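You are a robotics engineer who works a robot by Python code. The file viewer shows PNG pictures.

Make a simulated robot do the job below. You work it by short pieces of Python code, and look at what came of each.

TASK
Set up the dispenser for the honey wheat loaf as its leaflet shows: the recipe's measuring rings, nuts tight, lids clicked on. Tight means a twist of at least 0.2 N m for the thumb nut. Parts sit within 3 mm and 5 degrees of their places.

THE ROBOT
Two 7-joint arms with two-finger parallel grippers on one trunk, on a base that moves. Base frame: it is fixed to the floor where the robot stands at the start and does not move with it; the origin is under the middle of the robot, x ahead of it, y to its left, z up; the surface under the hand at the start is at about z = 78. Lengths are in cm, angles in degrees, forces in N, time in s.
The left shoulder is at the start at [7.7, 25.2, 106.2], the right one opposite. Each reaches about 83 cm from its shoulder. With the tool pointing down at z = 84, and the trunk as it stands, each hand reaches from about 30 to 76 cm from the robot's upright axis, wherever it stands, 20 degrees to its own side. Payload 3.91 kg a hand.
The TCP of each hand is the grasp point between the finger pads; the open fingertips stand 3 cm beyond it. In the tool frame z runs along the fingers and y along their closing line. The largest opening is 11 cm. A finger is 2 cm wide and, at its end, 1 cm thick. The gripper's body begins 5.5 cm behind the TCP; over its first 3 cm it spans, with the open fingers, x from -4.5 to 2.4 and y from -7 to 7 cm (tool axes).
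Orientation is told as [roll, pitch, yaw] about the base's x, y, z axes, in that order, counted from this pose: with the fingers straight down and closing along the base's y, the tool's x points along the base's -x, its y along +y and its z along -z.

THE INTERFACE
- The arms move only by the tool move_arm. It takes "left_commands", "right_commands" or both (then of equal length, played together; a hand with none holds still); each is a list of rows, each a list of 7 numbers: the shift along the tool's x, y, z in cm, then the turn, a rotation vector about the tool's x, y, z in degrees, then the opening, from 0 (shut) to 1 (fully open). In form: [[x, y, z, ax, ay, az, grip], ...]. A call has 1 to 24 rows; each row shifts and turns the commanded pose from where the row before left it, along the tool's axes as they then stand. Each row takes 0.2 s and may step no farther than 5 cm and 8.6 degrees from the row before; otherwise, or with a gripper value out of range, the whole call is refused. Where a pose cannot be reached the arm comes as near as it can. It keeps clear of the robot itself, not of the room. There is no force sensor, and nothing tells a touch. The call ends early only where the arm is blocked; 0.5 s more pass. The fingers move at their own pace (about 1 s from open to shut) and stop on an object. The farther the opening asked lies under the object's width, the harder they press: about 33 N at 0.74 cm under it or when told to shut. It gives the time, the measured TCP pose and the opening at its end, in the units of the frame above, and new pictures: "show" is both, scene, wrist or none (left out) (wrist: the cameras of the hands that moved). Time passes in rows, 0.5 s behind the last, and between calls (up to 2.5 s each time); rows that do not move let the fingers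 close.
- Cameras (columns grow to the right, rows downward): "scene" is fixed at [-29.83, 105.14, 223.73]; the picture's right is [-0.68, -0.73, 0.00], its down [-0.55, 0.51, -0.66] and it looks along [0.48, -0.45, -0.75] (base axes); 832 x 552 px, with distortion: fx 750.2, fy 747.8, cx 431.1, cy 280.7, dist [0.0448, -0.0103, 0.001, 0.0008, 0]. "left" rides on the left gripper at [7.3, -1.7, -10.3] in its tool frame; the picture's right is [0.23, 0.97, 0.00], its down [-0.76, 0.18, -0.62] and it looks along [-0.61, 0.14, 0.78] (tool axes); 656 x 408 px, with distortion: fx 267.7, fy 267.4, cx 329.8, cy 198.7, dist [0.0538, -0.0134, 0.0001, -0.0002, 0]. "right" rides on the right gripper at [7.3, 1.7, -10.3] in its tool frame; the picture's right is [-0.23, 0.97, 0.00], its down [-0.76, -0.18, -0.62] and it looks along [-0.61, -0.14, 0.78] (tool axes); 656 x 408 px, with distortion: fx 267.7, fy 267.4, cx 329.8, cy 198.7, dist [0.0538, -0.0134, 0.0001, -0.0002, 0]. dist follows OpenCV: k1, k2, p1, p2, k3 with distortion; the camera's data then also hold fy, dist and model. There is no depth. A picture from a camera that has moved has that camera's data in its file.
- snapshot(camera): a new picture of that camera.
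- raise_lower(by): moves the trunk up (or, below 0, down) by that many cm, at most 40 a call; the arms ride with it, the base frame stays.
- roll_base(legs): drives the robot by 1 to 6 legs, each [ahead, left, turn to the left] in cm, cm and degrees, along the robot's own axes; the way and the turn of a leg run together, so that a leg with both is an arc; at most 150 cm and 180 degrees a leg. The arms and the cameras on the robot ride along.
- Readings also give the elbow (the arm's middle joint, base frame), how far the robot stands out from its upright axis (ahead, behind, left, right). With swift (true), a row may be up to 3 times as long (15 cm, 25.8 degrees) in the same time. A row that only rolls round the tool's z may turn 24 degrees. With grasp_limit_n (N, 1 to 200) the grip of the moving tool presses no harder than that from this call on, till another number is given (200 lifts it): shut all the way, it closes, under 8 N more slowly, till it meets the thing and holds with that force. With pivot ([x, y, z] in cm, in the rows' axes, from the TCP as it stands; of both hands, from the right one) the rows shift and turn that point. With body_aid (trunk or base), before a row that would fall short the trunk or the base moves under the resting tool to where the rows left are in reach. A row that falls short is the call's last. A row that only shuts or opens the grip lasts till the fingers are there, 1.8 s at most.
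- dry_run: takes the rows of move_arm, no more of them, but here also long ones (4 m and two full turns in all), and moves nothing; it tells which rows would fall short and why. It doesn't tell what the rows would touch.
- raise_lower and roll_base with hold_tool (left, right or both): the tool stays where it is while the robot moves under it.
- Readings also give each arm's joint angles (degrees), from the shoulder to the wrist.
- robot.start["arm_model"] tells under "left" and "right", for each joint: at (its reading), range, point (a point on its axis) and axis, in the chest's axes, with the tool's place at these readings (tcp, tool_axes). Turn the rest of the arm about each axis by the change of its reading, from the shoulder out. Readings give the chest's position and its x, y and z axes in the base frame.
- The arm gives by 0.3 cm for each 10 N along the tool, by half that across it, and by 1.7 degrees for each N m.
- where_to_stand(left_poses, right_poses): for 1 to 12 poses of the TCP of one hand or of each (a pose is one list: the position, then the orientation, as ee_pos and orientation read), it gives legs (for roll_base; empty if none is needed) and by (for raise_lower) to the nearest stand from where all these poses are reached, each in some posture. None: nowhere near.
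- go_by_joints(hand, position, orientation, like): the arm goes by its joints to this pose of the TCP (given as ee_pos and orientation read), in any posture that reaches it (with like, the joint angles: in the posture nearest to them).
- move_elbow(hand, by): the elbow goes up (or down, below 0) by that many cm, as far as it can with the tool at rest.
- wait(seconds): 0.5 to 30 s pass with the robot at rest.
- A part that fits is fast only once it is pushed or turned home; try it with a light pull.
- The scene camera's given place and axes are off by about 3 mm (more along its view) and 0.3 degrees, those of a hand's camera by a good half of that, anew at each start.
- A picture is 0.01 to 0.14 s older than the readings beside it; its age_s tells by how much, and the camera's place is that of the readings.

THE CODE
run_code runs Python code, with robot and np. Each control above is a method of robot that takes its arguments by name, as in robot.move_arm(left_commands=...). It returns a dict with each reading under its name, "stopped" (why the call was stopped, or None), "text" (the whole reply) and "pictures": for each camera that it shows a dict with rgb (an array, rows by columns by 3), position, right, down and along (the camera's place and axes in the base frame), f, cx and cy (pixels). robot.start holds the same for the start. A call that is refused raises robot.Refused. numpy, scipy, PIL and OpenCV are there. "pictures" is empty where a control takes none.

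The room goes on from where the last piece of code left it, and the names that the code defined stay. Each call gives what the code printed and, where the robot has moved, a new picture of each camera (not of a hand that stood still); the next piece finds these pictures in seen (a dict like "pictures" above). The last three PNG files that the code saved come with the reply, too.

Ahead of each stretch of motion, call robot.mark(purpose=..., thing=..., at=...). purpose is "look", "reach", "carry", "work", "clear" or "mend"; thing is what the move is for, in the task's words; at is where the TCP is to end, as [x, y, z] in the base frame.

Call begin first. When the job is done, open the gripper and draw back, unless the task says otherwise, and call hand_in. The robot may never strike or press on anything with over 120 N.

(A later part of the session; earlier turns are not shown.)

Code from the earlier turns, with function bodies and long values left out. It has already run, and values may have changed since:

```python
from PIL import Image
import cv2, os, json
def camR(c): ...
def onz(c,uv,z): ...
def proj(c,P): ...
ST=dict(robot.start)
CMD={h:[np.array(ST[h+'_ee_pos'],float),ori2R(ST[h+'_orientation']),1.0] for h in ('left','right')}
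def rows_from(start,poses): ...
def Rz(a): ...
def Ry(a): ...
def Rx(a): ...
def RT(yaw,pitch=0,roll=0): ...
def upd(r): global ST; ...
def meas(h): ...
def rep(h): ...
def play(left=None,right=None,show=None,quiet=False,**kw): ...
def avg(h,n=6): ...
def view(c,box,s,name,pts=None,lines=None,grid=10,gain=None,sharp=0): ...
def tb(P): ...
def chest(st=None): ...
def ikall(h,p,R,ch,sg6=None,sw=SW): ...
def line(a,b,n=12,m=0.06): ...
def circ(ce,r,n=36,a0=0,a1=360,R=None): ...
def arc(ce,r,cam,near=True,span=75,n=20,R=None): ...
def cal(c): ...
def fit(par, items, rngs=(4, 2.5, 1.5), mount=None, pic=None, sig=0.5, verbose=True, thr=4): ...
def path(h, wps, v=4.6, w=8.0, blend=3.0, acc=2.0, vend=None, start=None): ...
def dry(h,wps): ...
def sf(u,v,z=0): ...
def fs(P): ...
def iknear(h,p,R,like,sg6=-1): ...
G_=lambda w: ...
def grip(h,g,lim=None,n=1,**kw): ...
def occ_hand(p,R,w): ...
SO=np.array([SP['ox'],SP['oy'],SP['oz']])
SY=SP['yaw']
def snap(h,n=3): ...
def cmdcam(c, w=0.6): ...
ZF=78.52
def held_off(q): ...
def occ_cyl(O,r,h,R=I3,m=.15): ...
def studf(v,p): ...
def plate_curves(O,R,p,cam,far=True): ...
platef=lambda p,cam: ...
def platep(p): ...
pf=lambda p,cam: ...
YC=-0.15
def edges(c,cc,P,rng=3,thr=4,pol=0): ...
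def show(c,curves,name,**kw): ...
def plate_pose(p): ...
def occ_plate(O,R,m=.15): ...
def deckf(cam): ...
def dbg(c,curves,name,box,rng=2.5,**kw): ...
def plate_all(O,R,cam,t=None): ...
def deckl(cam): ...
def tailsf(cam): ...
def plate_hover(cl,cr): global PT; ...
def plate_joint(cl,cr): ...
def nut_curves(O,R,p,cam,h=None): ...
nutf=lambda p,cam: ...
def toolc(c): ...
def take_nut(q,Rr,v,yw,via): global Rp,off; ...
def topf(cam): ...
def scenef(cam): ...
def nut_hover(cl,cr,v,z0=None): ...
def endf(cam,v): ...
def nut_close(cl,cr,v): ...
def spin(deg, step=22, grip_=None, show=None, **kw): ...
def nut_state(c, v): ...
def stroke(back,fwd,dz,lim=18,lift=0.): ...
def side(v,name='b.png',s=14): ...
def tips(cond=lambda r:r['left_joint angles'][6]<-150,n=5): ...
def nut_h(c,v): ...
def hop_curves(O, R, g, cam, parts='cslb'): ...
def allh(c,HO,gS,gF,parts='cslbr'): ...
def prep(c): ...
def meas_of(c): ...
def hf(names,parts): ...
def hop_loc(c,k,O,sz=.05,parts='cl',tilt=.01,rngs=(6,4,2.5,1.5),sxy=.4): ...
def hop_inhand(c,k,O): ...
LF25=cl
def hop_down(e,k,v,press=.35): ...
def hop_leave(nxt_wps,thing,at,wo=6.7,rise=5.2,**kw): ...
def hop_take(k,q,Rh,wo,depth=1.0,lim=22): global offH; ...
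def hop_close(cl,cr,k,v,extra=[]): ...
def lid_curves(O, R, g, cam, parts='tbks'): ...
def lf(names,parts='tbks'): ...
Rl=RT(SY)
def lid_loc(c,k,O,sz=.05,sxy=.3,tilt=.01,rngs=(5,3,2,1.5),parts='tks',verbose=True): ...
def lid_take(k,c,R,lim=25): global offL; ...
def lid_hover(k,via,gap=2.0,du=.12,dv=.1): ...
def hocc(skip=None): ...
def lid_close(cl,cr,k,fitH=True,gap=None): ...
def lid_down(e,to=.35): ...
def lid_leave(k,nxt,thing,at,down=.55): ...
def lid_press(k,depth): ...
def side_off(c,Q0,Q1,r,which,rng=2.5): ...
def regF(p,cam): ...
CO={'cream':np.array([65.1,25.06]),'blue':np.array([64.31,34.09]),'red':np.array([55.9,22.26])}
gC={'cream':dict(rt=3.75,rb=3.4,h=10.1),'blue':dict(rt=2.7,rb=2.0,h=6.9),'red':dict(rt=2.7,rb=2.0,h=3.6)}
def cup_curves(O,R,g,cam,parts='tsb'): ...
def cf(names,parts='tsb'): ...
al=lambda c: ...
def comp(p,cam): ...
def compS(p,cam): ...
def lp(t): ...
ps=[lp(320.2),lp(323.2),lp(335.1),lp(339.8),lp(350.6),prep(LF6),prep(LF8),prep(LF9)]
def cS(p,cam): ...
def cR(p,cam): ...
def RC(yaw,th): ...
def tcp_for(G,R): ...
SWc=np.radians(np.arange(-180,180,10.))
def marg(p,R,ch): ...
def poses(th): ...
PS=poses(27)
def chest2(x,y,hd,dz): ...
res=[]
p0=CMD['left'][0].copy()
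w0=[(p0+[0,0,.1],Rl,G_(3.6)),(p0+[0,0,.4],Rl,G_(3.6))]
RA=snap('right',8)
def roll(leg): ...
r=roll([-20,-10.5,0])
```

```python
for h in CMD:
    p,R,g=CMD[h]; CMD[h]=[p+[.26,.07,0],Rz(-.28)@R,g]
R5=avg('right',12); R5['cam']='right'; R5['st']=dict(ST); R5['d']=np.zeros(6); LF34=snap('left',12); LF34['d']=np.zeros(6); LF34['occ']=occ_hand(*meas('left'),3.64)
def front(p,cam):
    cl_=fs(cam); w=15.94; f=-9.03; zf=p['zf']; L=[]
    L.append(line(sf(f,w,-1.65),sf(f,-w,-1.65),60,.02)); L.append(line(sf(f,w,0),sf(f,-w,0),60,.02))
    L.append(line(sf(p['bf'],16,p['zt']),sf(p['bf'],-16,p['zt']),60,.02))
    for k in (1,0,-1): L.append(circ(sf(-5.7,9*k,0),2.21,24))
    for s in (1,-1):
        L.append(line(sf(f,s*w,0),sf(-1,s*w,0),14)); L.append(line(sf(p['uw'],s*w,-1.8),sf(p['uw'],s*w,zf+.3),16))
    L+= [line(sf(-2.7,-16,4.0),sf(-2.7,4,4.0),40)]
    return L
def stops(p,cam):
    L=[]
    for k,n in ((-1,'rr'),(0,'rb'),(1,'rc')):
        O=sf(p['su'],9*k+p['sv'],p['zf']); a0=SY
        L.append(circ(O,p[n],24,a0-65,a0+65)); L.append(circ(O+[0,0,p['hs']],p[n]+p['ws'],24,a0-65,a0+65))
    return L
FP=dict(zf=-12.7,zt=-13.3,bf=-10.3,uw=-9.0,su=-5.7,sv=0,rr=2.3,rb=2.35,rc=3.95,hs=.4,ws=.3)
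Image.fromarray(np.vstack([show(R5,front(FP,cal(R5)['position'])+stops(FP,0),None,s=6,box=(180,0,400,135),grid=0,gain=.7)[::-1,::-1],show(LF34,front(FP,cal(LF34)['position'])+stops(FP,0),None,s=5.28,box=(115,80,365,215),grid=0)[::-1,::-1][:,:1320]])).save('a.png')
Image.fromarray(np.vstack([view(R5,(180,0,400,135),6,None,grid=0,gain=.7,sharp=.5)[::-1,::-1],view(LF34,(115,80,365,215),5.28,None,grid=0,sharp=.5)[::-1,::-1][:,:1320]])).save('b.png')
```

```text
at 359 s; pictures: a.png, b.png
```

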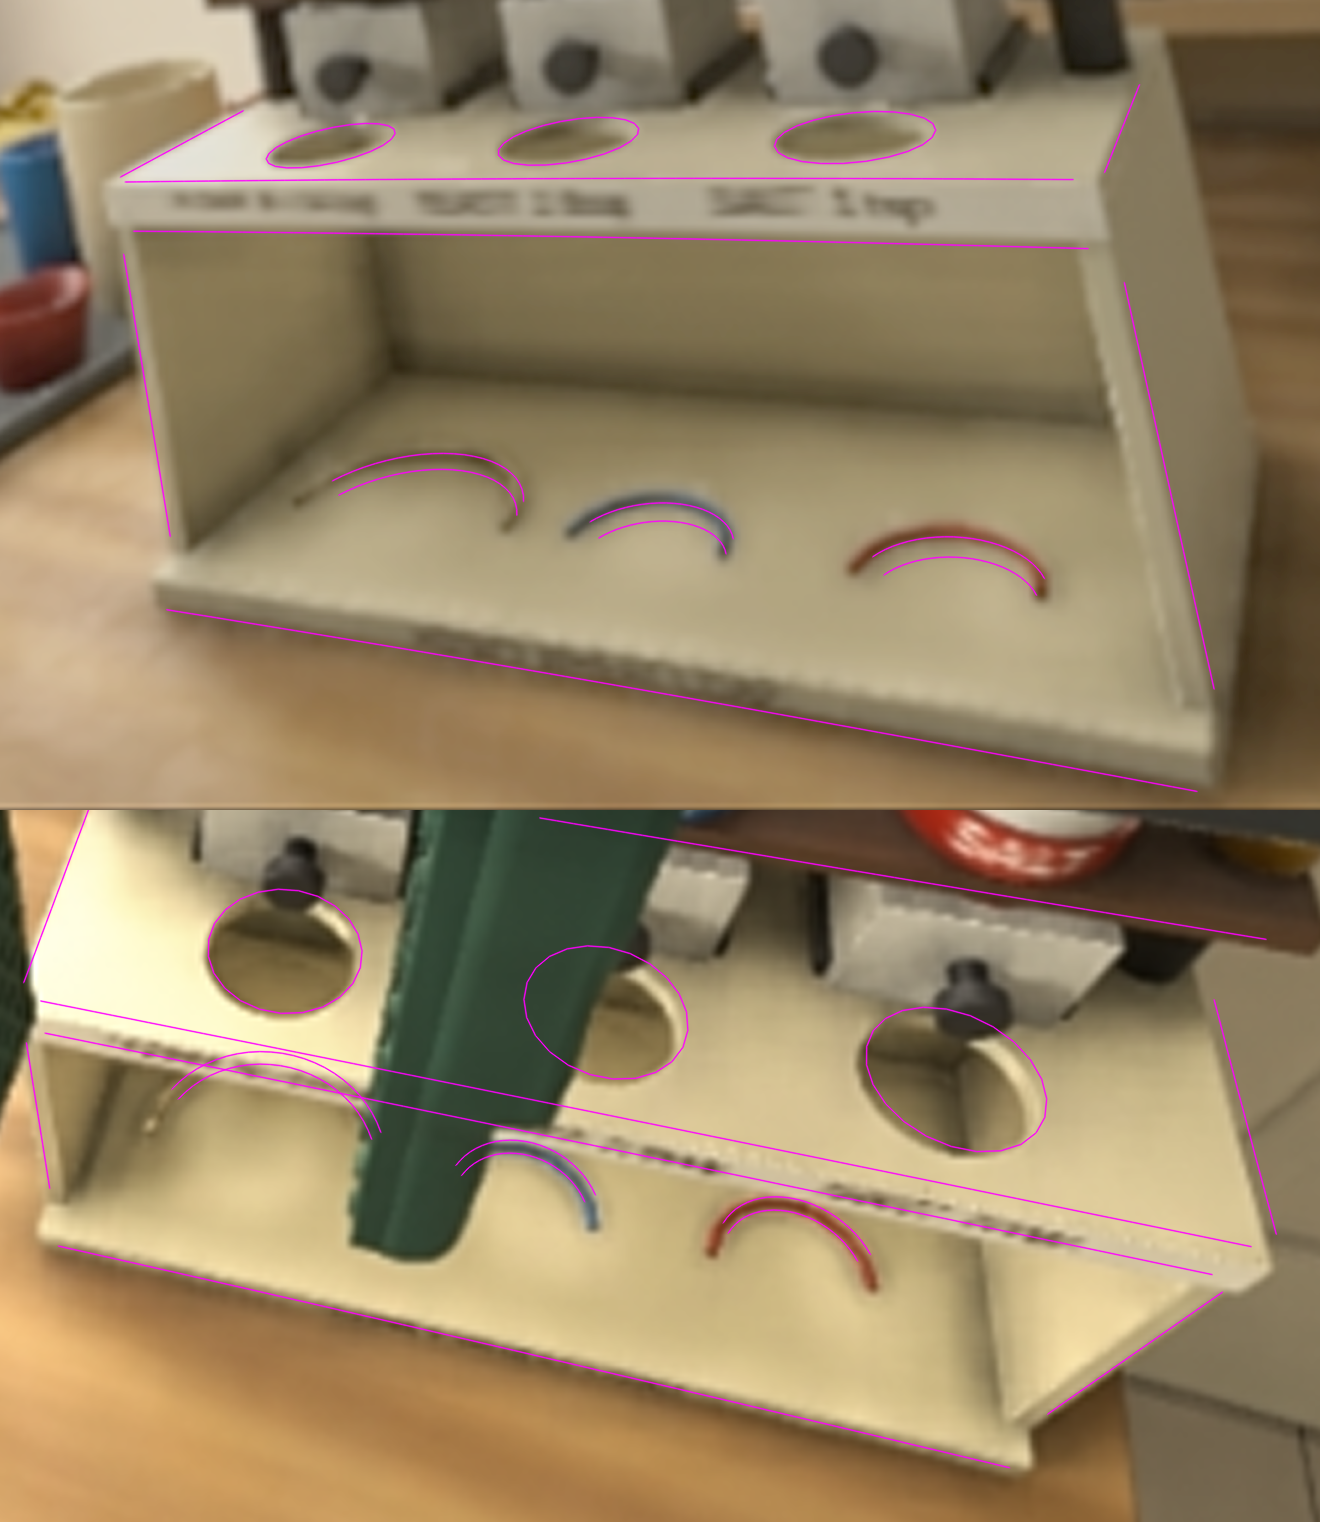

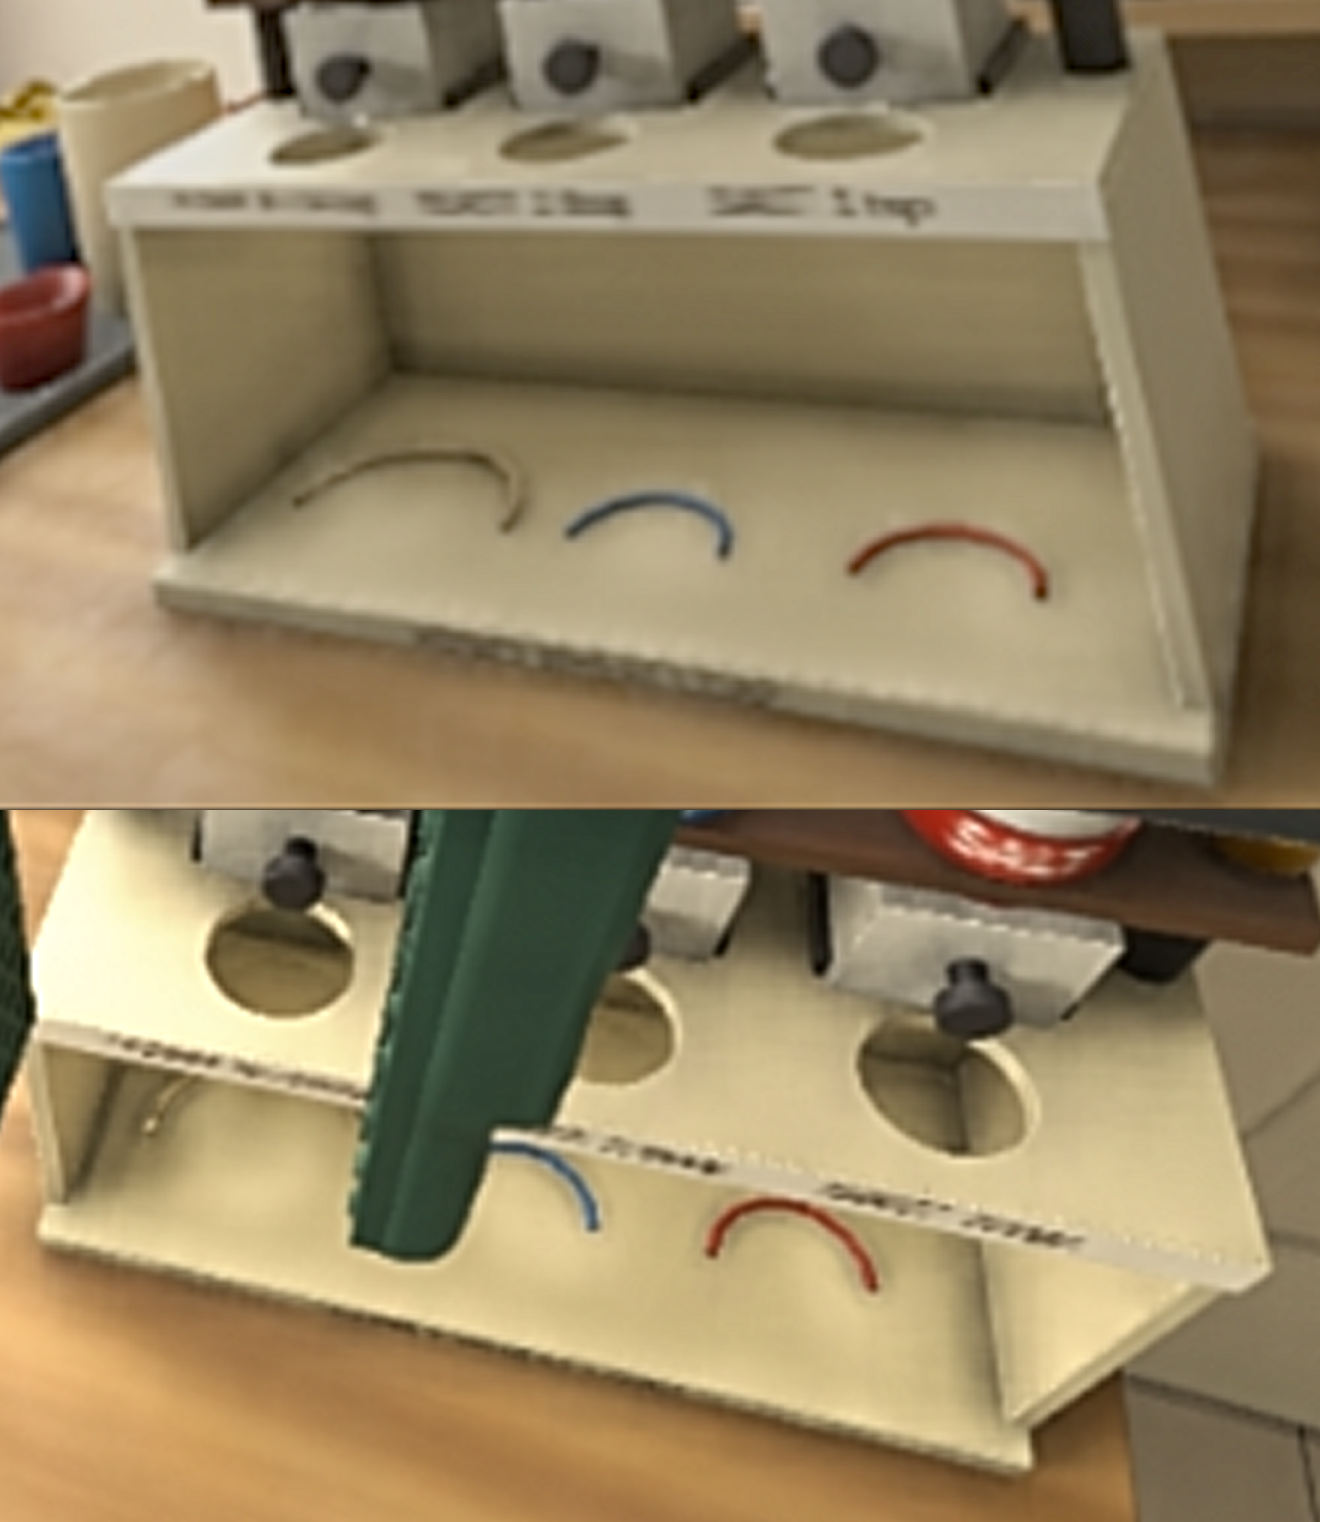

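```python
def front(p,cam):
    cl_=fs(cam); w=15.94; f=p['df']; zf=p['zf']; L=[]
    L.append(line(sf(f,w,-p['dt']),sf(f,-w,-p['dt']),60,.02)); L.append(line(sf(f,w,0),sf(f,-w,0),60,.02))
    L.append(line(sf(p['bf'],16,p['zt']),sf(p['bf'],-16,p['zt']),60,.02)); L.append(line(sf(p['bf'],16,zf),sf(p['bf'],-16,zf),60,.02))
    for k in (1,0,-1): L.append(arc(sf(-5.7,9*k,0),2.21,cam,True,85,20))
    for s in (1,-1):
        L.append(line(sf(f,s*w,0),sf(-2,s*w,0),14))
        if s*cl_[1]<15: L.append(line(sf(p['uw'],s*p['wi'],-2.5),sf(p['uw'],s*p['wi'],zf+.3),16))
    L+= [line(sf(-2.7,-15,4.0),sf(-2.7,4,4.0),40)]
    for k in (-1,0):
        O=sf(.05,9*k+.03,4.05); L+=[arc(O+[0,0,2.34],2.68,cam,True,60,12)]
    return L
par=dict(df=(-9.5,.4),dt=(1.25,.3),zf=(-12.5,.3),zt=(-13.2,.3),bf=(-10.3,.3),uw=(-8.9,.3),wi=(15.2,.3))
LF34['d']=np.array([-.15,.1,0,0,0,0.]); R5['d']=np.zeros(6)
LH=dict(LF25); LH['occ']=occ_hand(*meas_of(LF25),5.4)+occ_cyl(sf(0,-9,13.5),2.9,8,m=.2)
FP=fit(par,[(R5,front),(LF34,front),(LH,lambda p,cam:[line(sf(p['df'],5,0),sf(p['df'],-14,0),40)]+topf(cam)+[circ(sf(-5.7,-9,0),2.21,30)])],rngs=(3,2.5,2,1.5),pic=(.2,.15),thr=2.5); print(R5['d'],LF34['d'])
from scipy.optimize import least_squares
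def colpts(c,k,v):
    cc=cal(c); im=c['rgb'].astype(float); P=proj(cc,circ(sf(-5.7,v,-12.3),2.5,80,SY-75,SY+75)); m=np.zeros(im.shape[:2],np.uint8); cv2.polylines(m,[P.round().astype(np.int32)],False,1,9)
    s=(im[...,0]-im[...,1]) if k=='red' else (im[...,2]-im[...,0]); bg=np.median(s[m>0]); s=np.clip(s-bg-.25*(s[m>0].max()-bg),0,None)*m; ys,xs=np.nonzero(s); return np.c_[xs,ys].astype(float),s[ys,xs]/s.max()
for k,v,cs_ in (('red',-9,[R5,LF34,ps[5],ps[0]]),('blue',0,[R5,LF34,ps[2],ps[3]])):
    D=[(cal(c),)+colpts(c,k,v) for c in cs_]
    def rf(x):
        out=[]
        for cc,P,w in D:
            Q=np.array([onz(cc,p_,SO[2]+x[2]) for p_ in P]); q=np.array([fs(t) for t in Q]); out+=list((np.hypot(q[:,0]-x[0],q[:,1]-x[1])-x[3])*np.sqrt(w/w.sum()*20))
        return out
    s_=least_squares(rf,[-5.7,v,-12.2,2.5]); print(k,s_.x.round(2),[len(d[1]) for d in D])
Image.fromarray(np.vstack([show(R5,front(FP,cal(R5)['position']),None,s=6,box=(180,0,400,135),grid=0,gain=.7)[::-1,::-1],show(LF34,front(FP,cal(LF34)['position']),None,s=5.28,box=(115,80,365,215),grid=0)[::-1,::-1][:,:1320]])).save('a.png')
```

```text
df=-9.45(0.03) dt=1.30(0.03) zf=-12.48(0.06) zt=-13.14(0.06) bf=-10.31(0.06) uw=-9.12(0.11) wi=15.23(0.10)
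  edges [(399, 0.26), (357, 0.21), (49, 0.39)]
[-0.05  0.07 -0.06  0.06 -0.03  0.09] [-0.11  0.09 -0.15 -0.04 -0.03 -0.14]
red [ -5.71  -8.96 -12.12   2.51] [130, 158, 369, 168]
blue [ -5.6    0.09 -12.2    2.51] [137, 212, 146, 182]
at 359 s; pictures: a.png
```

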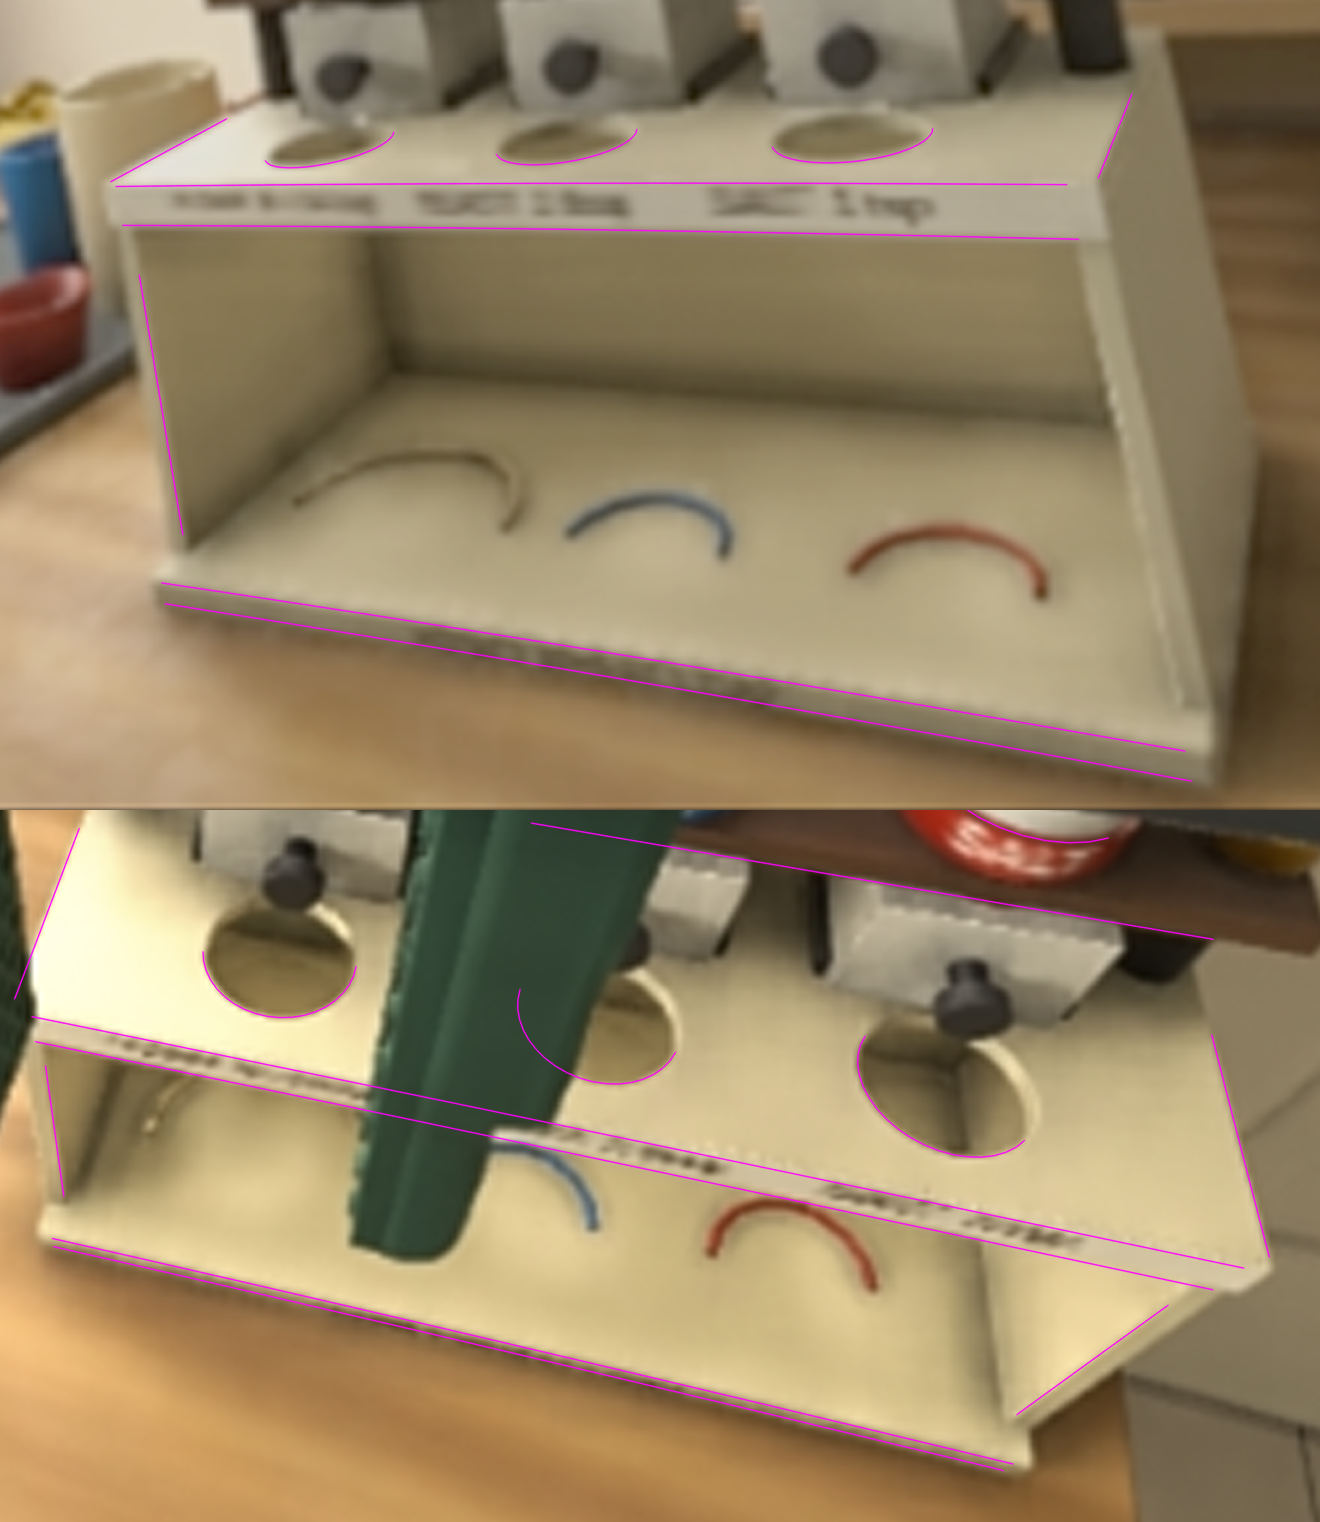

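```python
TH=27; ZC={'red':3.1,'blue':6.2,'cream':6.5}; ZFL=-12.45
def RM(s,spin_,yaw): return Rz(yaw)@Ry(-(90-TH)*s)@Rz(-yaw)@RT(spin_)
Rp_=RC(32,TH); G=np.r_[CO['red'],ZF+ZC['red']]; pre=tcp_for(G,Rp_)-Rp_[:,2]*7.5
p0=CMD['left'][0]
wps=[(p0+[-.5,5,-2],RM(.12,-25,32),G_(7.6)),(np.array([38.5,4,104]),RM(.45,-75,32)),(np.array([42,12,95]),RM(.8,-120,32)),(pre-Rp_[:,2]*2.5+[0,0,.8],Rp_),(pre,Rp_,G_(7.6),1.8)]
w1=path('left',wps,w=8.3,blend=2.0); print(len(w1),pre)
print(robot.dry_run(left_commands=rows_from(CMD['left'],w1[:24]))['text']); print(dry('left',wps+[(tcp_for(G,Rp_),Rp_)]))
q=np.array(ST['left_joint angles'])
for x in w1[::2]+[w1[-1]]:
    q=iknear('left',x[0],x[1],q); print(x[0].round(),q.round())
```

```text
25 [49.18 18.01 85.71]
every row is in reach
every row is in reach
[ 38.  -9. 114.] [ 137.   36.  -87.   99.  109. -103.   86.]
[ 38.  -8. 114.] [ 137.   39.  -87.  102.  107. -103.   72.]
[ 37.  -6. 113.] [ 137.   42.  -88.  107.  104. -103.   56.]
[ 37.  -3. 111.] [ 136.   46.  -89.  111.   99. -104.   41.]
[ 38.  -1. 109.] [ 133.   49.  -90.  117.   90. -104.   27.]
[ 38.   2. 106.] [ 130.   54.  -92.  122.   81. -103.   12.]
[ 39.   4. 103.] [ 127.   59.  -94.  127.   70. -101.   -3.]
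[ 40.   7. 101.] [ 127.   61. -102.  129.   59.  -99.  -16.]
[41. 10. 98.] [ 127.   63. -111.  130.   47.  -95.  -28.]
[42. 12. 95.] [ 126.   65. -119.  129.   33.  -90.  -39.]
[45. 15. 91.] [ 126.   61. -130.  122.   22.  -85.  -47.]
[47. 17. 88.] [ 124.   58. -137.  114.   14.  -81.  -51.]
[49. 18. 86.] [ 123.   55. -140.  108.   13.  -76.  -49.]
[49. 18. 86.] [ 123.   55. -140.  108.   13.  -76.  -49.]
at 359 s; pictures: scene
```

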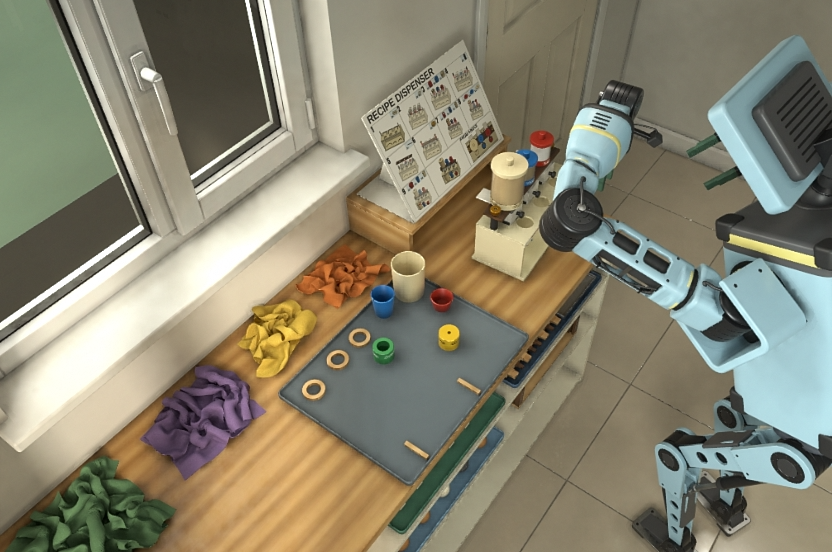

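```python
robot.mark(purpose='reach',thing='red cup',at=tcp_for(G,Rp_).tolist())
play(left=w1,show='wrist'); print(ST['text'][:420])
def cup_loc(c,k,O,sz=.08,sxy=.4,tilt=.01,rngs=(7,5,3,2,1.5),parts='tsb',extra=[],verbose=True):
    pc,Rc=meas_of(c); cc=dict(c); cc['occ']=occ_hand(pc,Rc,c['st']['left_width'])+extra
    f=lambda p,cam:cup_curves(np.array([p['x'],p['y'],p['z']]),Ry(p['pit'])@Rx(p['rol']),gC[k],cam,parts)
    H=fit(dict(x=(O[0],sxy),y=(O[1],sxy),z=(O[2],sz),pit=(0,tilt),rol=(0,tilt)),[(cc,f)],rngs=rngs,verbose=verbose)
    return np.array([H['x'],H['y'],H['z']]),H,f
c=snap('left',6); LF35=c
q,H,f=cup_loc(c,'red',np.r_[CO['red'],ZF],sz=.15); print(q); cmdcam(c,1.0)
q,H,f=cup_loc(c,'red',q,sz=.3); print(q)
Image.fromarray(show(c,f(H,cal(c)['position']),None,s=4,box=(200,0,460,220),grid=0)[::-1,::-1]).save('a.png')
```

```text
left pos [49.23 18.07 85.65] ori [-0.1, 63.2, -148.0] w 7.65 | meas-cmd [ 0.05  0.06 -0.06] [ 0.14 -0.15  0.09] | J [112.3, 59.4, -125.1, 106.9, 10.0, -77.7, -56.6] stopped None t 364.5
clock: 364.5
left_ee_pos: [49.23, 18.07, 85.65]
left_orientation: [-0.1, 63.2, -148.0]
left_width: 7.65
left_joint angles: [112.3, 59.4, -125.1, 106.9, 10.0, -77.7, -56.6]
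left_elbow: [20.78, 29.34, 112.48]
right_ee_pos: [28.55, -39.21, 105.87]
right_orientation: [-0.1, -55.0, 53.9]
right_width: 11.01
right_joint angles: [144.5, 64.8, -119.7, 134.4, -89.4, 24.7, -172.8]
right_elbow: [0.09, -75.58, 121.82]
left joints
x=56.21(0.04) y=22.42(0.02) z=78.62(0.05) pit=-0.00(0.01) rol=-0.00(0.01)
  edges [(99, 0.25)]
[56.21 22.42 78.62]
x=56.06(0.04) y=22.52(0.02) z=78.87(0.05) pit=-0.00(0.01) rol=-0.00(0.01)
  edges [(100, 0.25)]
[56.06 22.52 78.87]
at 365 s; pictures: scene, left, a.png
```

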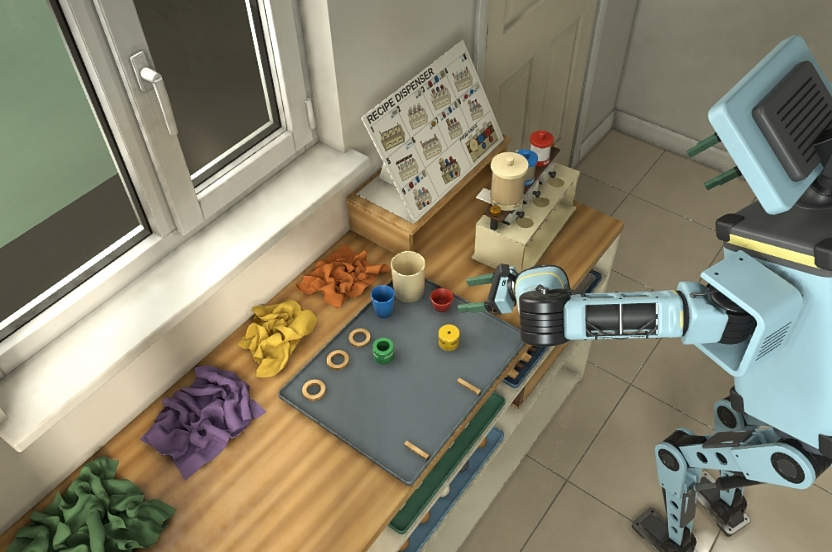

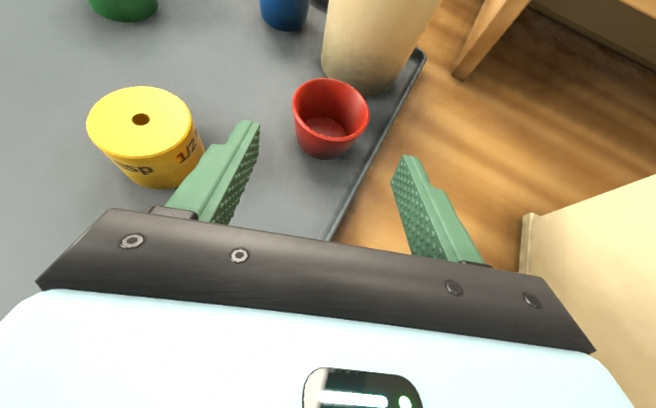

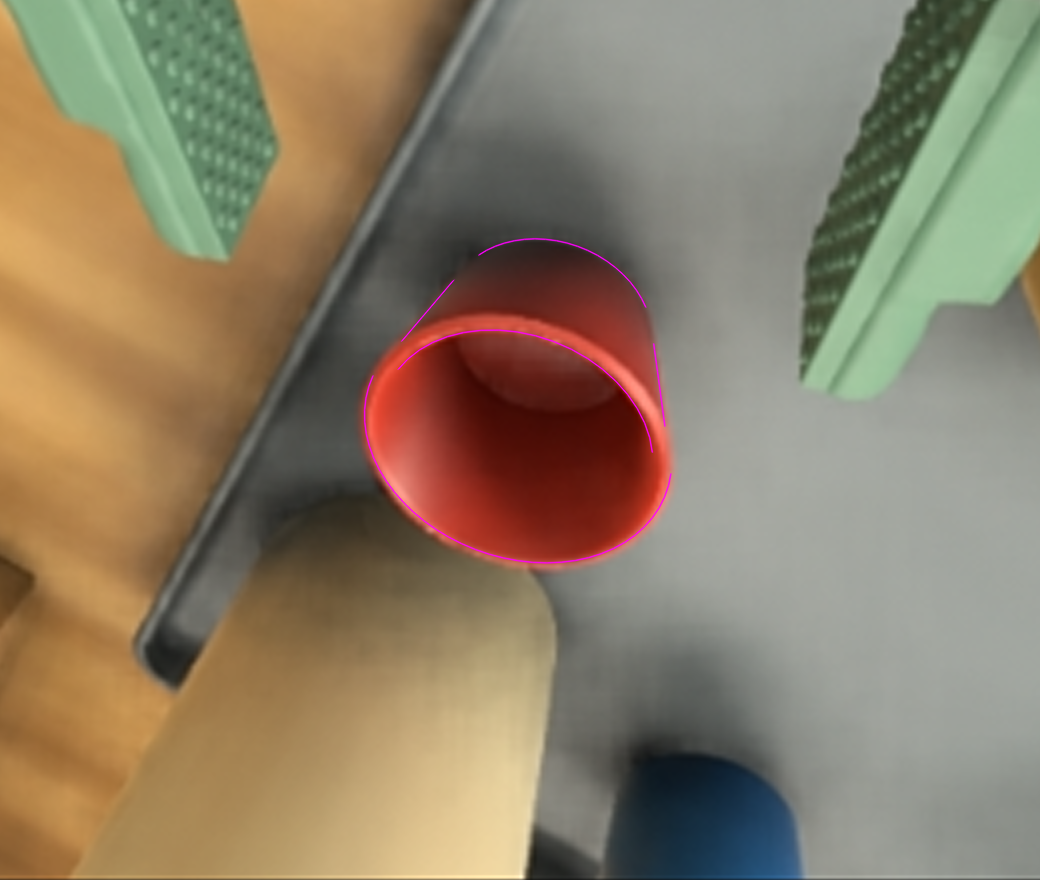

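```python
ZC['red']=3.25
def cup_take(k,c,R,wo,lim=14,extra=[]):
    global offC,RtC
    cmdcam(c,1.0); q,H,f=cup_loc(c,k,np.r_[CO[k]+[.15,.2],ZF+.12],sz=.04,extra=extra); print('cup',q)
    pg=tcp_for(np.r_[q[:2],ZF+ZC[k]+.05],R)-R[:,1]*YC
    play(left=path('left',[(pg-R[:,2]*5.5,R,G_(wo),1.8),(pg,R,G_(wo),1.6)],blend=.4,acc=.8))
    if np.linalg.norm(meas('left')[0]-pg)>0.45 or 'short' in ST['text']: return
    grip('left',0,lim=lim)
    c=snap('left',6); cmdcam(c,1.0); q2,H,f=cup_loc(c,k,q,sz=.15,tilt=.5,rngs=(5,3,2,1.5),extra=extra); offC=held_off(q2); RtC=R.T@Ry(H['pit'])@Rx(H['rol']); print('off',offC)
    show(c,f(H,cal(c)['position']),'c.png',s=3,box=(180,0,480,260),grid=0); return pg
pg=cup_take('red',LF35,Rp_,6.9)
```

```text
x=56.18(0.03) y=22.59(0.02) z=78.69(0.03) pit=-0.00(0.01) rol=0.00(0.01)
  edges [(97, 0.34)]
cup [56.18 22.59 78.69]
left pos [55.18 21.79 82.27] ori [-0.1, 63.2, -148.0] w 6.92 | meas-cmd [ 0.05  0.03 -0.23] [ 0.14 -0.15  0.09] | J [107.9, 54.8, -123.7, 88.3, 10.3, -64.0, -56.7] stopped None t 366.2
left pos [55.2  21.78 82.28] ori [-0.1, 63.2, -148.0] w 5.5 | meas-cmd [ 0.07  0.02 -0.22] [ 0.14 -0.15  0.09] | J [107.9, 54.8, -123.7, 88.3, 10.3, -64.0, -56.7] stopped None t 367.3
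x=55.96(0.03) y=22.44(0.02) z=78.80(0.04) pit=0.10(0.32) rol=-0.06(0.39)
  edges [(68, 0.34)]
off [-2.81 -0.14  2.64]
at 367 s; pictures: scene, left, c.png
```

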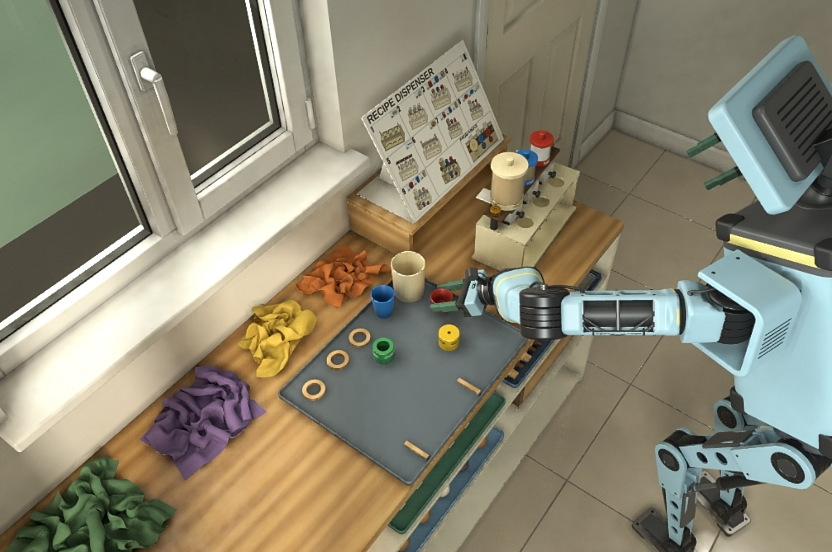

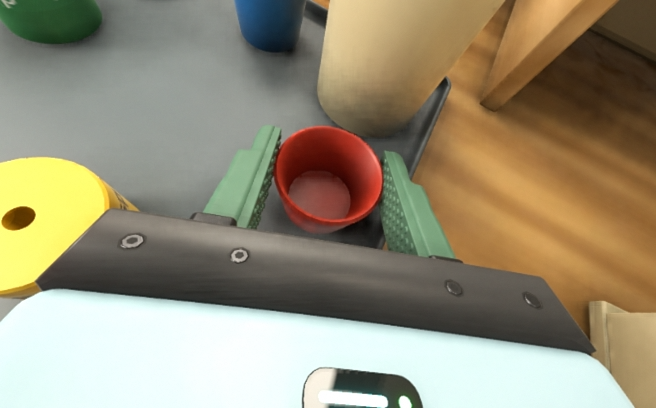

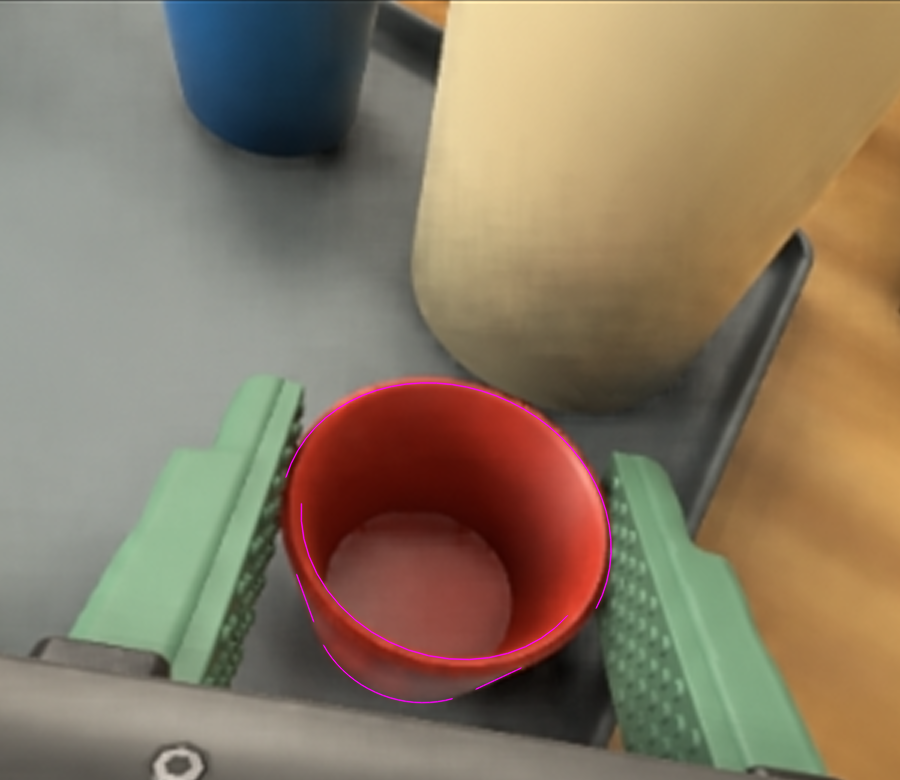

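```python
Rs=RC(SY,TH); CV={'red':-9,'blue':0,'cream':9}
def cupw(P,R,*a): return (np.array(P)-R@(offC-[0,YC,0]),R,0)+a
def cup_carry(wps):
    w=path('left',wps,blend=2.5,v=4.4); t=robot.dry_run(left_commands=rows_from(CMD['left'],w[:24]))['text']; print(len(w),t)
    if 'every row' in t: play(left=w,show='wrist'); print('short' in ST['text']); return True
robot.mark(purpose='carry',thing='red cup to its stop under the salt hopper',at=cupw(sf(-5.7,-9,ZFL),Rs)[0].tolist())
O0=CMD['left'][0]+Rp_@(offC-[0,YC,0])
cup_carry([cupw(O0+[-.2,-.1,2.5],Rp_,2.0),cupw(sf(-2,32.5,-8.5),RC(29,TH)),cupw(sf(-13,28,-8),RC(20,TH)),cupw(sf(-17,17,-8),Rs),cupw(sf(-17,-4,-9),Rs),cupw(sf(-15,-9,-10.5),Rs,3.0),cupw(sf(-11.8,-8.9,ZFL+1.0),Rs,1.5)])
LF36=snap('left',8); Image.fromarray(LF36['rgb']).resize((1312,816),Image.BICUBIC).save('a.png')
cr=avg('right',8); view(cr,(180,0,420,140),5,None); Image.fromarray(view(cr,(180,0,420,140),5,None,grid=0,gain=.7)[::-1,::-1]).save('b.png')
```

```text
18 every row is in reach
left pos [ 52.05 -23.64  83.65] ori [0.2, 63.1, -164.4] w 5.5 | meas-cmd [ 0.34  0.03 -0.23] [-0.06 -0.12 -0.01] | J [97.7, 3.3, -106.6, 71.1, 15.7, -86.2, -67.3] stopped None t 371.4
False
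at 371 s; pictures: scene, left, a.png, b.png
```

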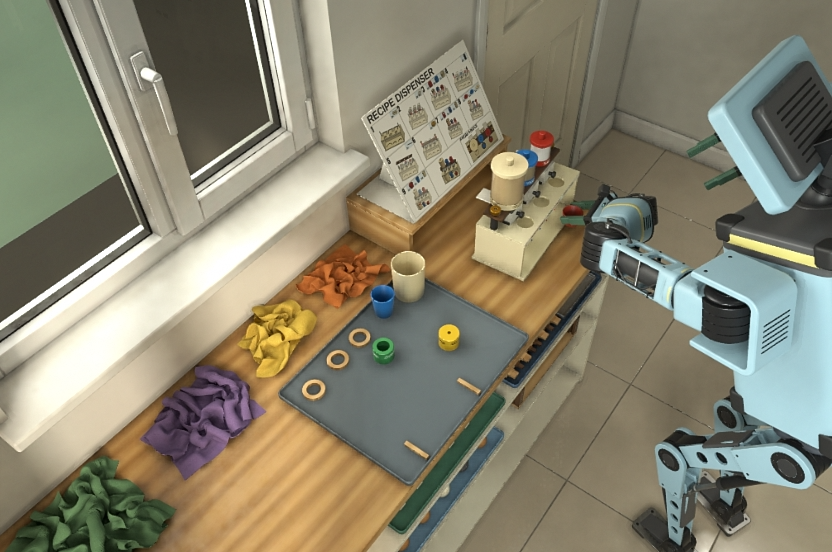

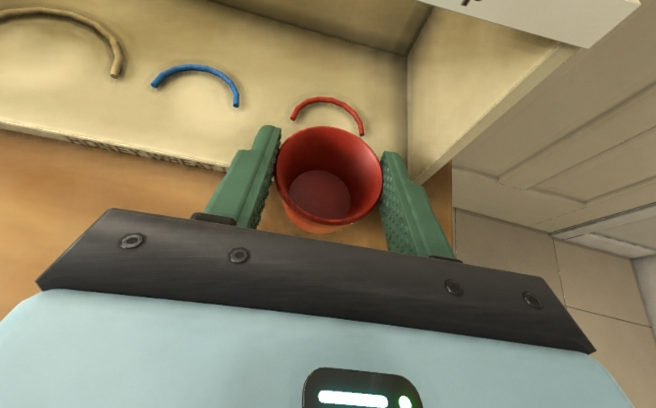

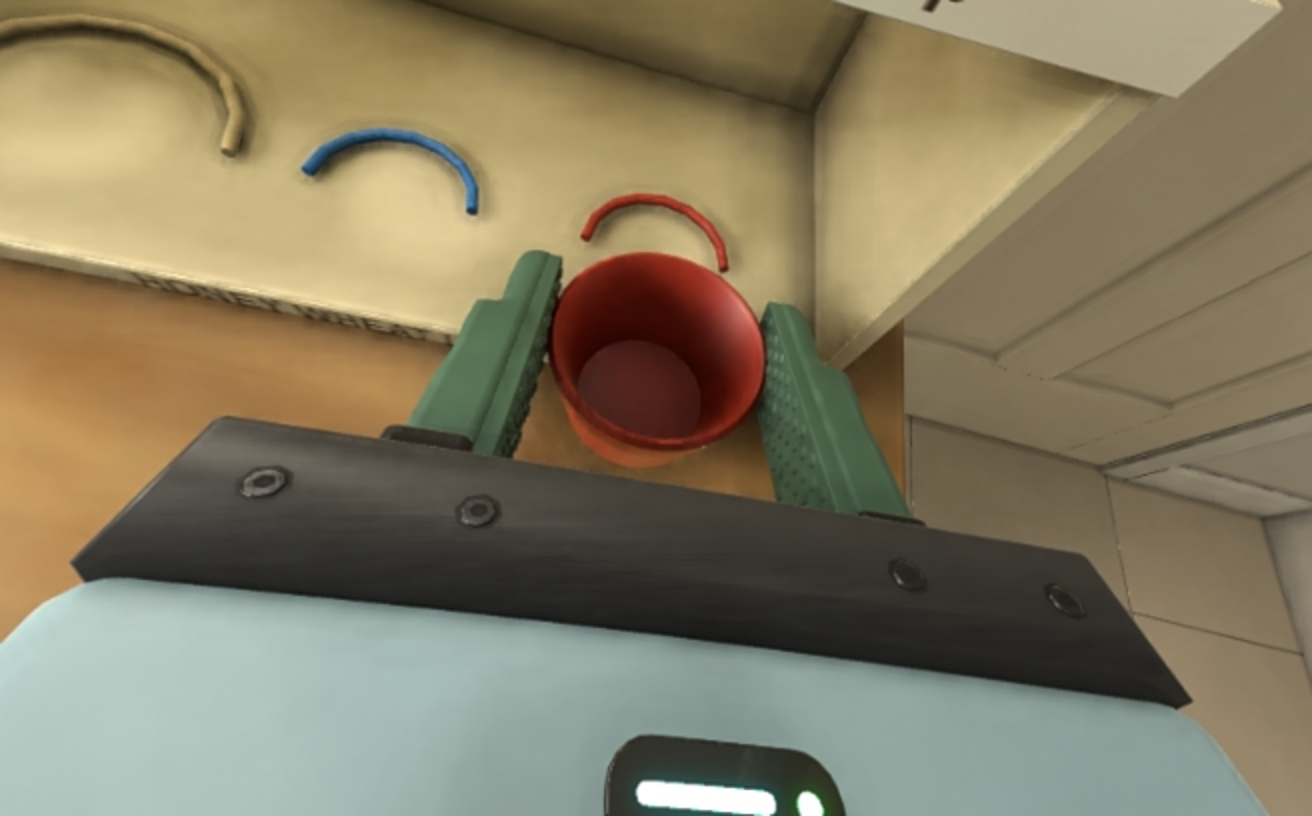

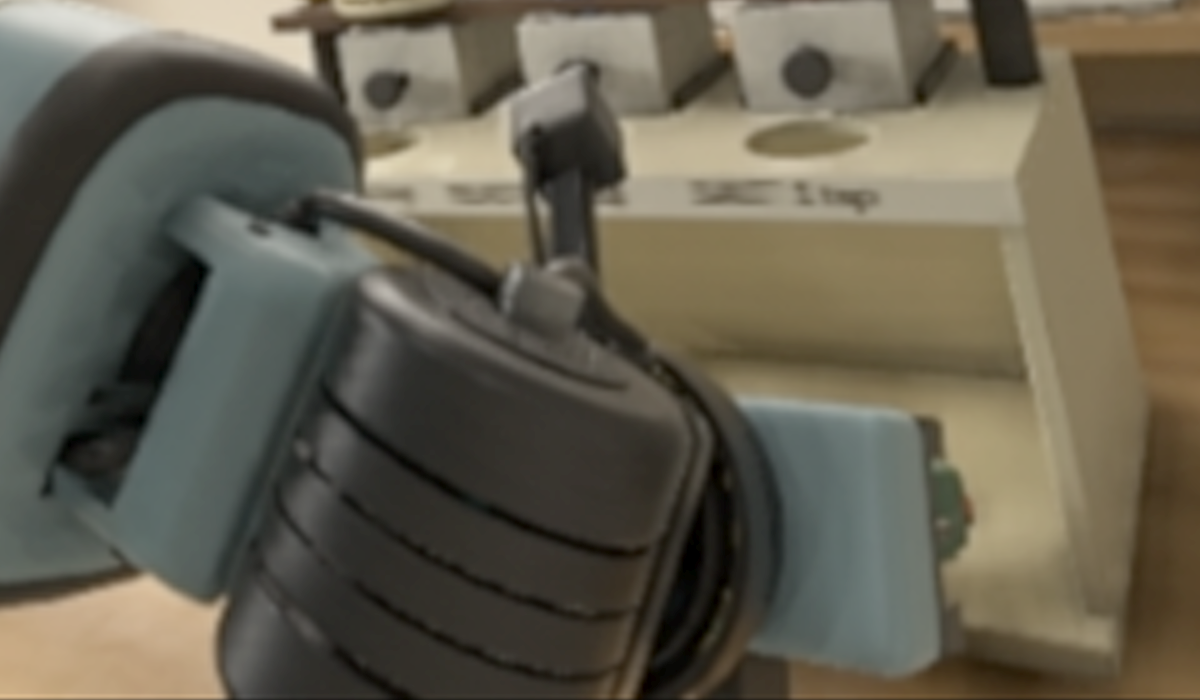

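```python
def tube(O,r,a,cam,span=70,n=26):
    P=circ(O,r,n,SY-span,SY+span); T=np.gradient(P,axis=0); V=P-cam; N=np.cross(T,V); N/=np.linalg.norm(N,axis=1)[:,None]; return [P+a*N,P-a*N]
SR={'red':2.51,'blue':2.51,'cream':4.15}
def inside(p,cam,skip=()):
    L=[]; zf=p['zf']
    for k in CV:
        if k not in skip: L+=tube(sf(p['su'],CV[k]*p['sp']/9+p['sv'],zf+p['a']),p['r'+k],p['a'],cam)
    L.append(line(sf(p['bf'],16,zf),sf(p['bf'],-16,zf),90,.02)); L.append(line(sf(FP['df'],16,-FP['dt']),sf(FP['df'],-16,-FP['dt']),120,.01))
    for s in (1,-1): L.append(line(sf(p['uw'],s*15.94,-1.8),sf(p['uw'],s*15.94,zf+1.2),24))
    return L
IP=dict(zf=(-12.45,.05),su=(-5.68,.03),sv=(.03,.03),sp=(9.0,.02),a=(.2,.04),rred=(2.51,.06),rblue=(2.51,.06),rcream=(4.15,.15),bf=(-10.31,.05),uw=(-9.05,.15))
def cup_close(c,k,free=False,extra=[],skip=()):
    global IPv
    pc,Rc,_=CMD['left']; cmdcam(c,1.0); q2,H,f=cup_loc(c,k,pc+Rc@offC,sz=.15,tilt=.6,rngs=(4,3,2,1.5),extra=extra); c0=cal(c); rel=camR(c0)@(q2-c0['position']); Rrel=camR(c0)@Ry(H['pit'])@Rx(H['rol']); print('in hand',held_off(q2))
    A=show(c,f(H,c0['position']),None,s=2,box=(0,0,656,280),grid=0)
    c['d']=np.zeros(6); pm,Rm_=meas_of(c); O=pm+Rm_@offC
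    c['occ']=occ_hand(pm,Rm_,c['st']['left_width'])+occ_cyl(O+[0,0,gC[k]['h']],gC[k]['rt'],gC[k]['h'],m=.15)+[('box',sf(0,0,0),Rz(SY),np.array([-9.35,-16,-1.2]),np.array([4.4,16,0]))]+extra
    if free: IPv=fit(IP,[(c,lambda p,cam:inside(p,cam,skip))],rngs=(6,4,2.5,1.5,1.2),pic=(.25,.15),thr=3)
    else: fit({},[(c,lambda p,cam:inside(IPv,cam,skip))],rngs=(6,4,2.5,1.5,1.2),pic=(.25,.15),thr=3)
    c1=cal(c); print(c['d']); O=c1['position']+camR(c1).T@rel; Rw=camR(c1).T@Rrel; q=fs(O)
    e=q-[IPv['su'],CV[k]*IPv['sp']/9+IPv['sv'],IPv['zf']]; print('cup - place',e,'axis',np.degrees((Rz(-SY)@Rw)[:2,2]).round(2))
    Image.fromarray(np.vstack([A,show(c,inside(IPv,c1['position'],skip),None,s=2,box=(0,0,656,280),grid=0)])).save('a.png'); return e
e=cup_close(LF36,'red',free=True)
```

```text
x=52.70(0.04) y=-23.23(0.03) z=80.23(0.05) pit=-0.14(0.42) rol=0.07(0.48)
  edges [(57, 0.31)]
in hand [-2.77 -0.16  2.62]
zf=-12.46(0.03) su=-5.66(0.03) sv=0.03(0.03) sp=8.99(0.02) a=0.19(0.01) rred=2.56(0.03) rblue=2.50(0.02) rcream=3.98(0.03) bf=-10.33(0.04) uw=-9.14(0.07)
  edges [(219, 0.25)]
[ 0.03  0.25 -0.2   0.01 -0.07 -0.05]
cup - place [-6.14  0.01  0.91] axis [-0.15 -0.08]
at 371 s; pictures: a.png
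```

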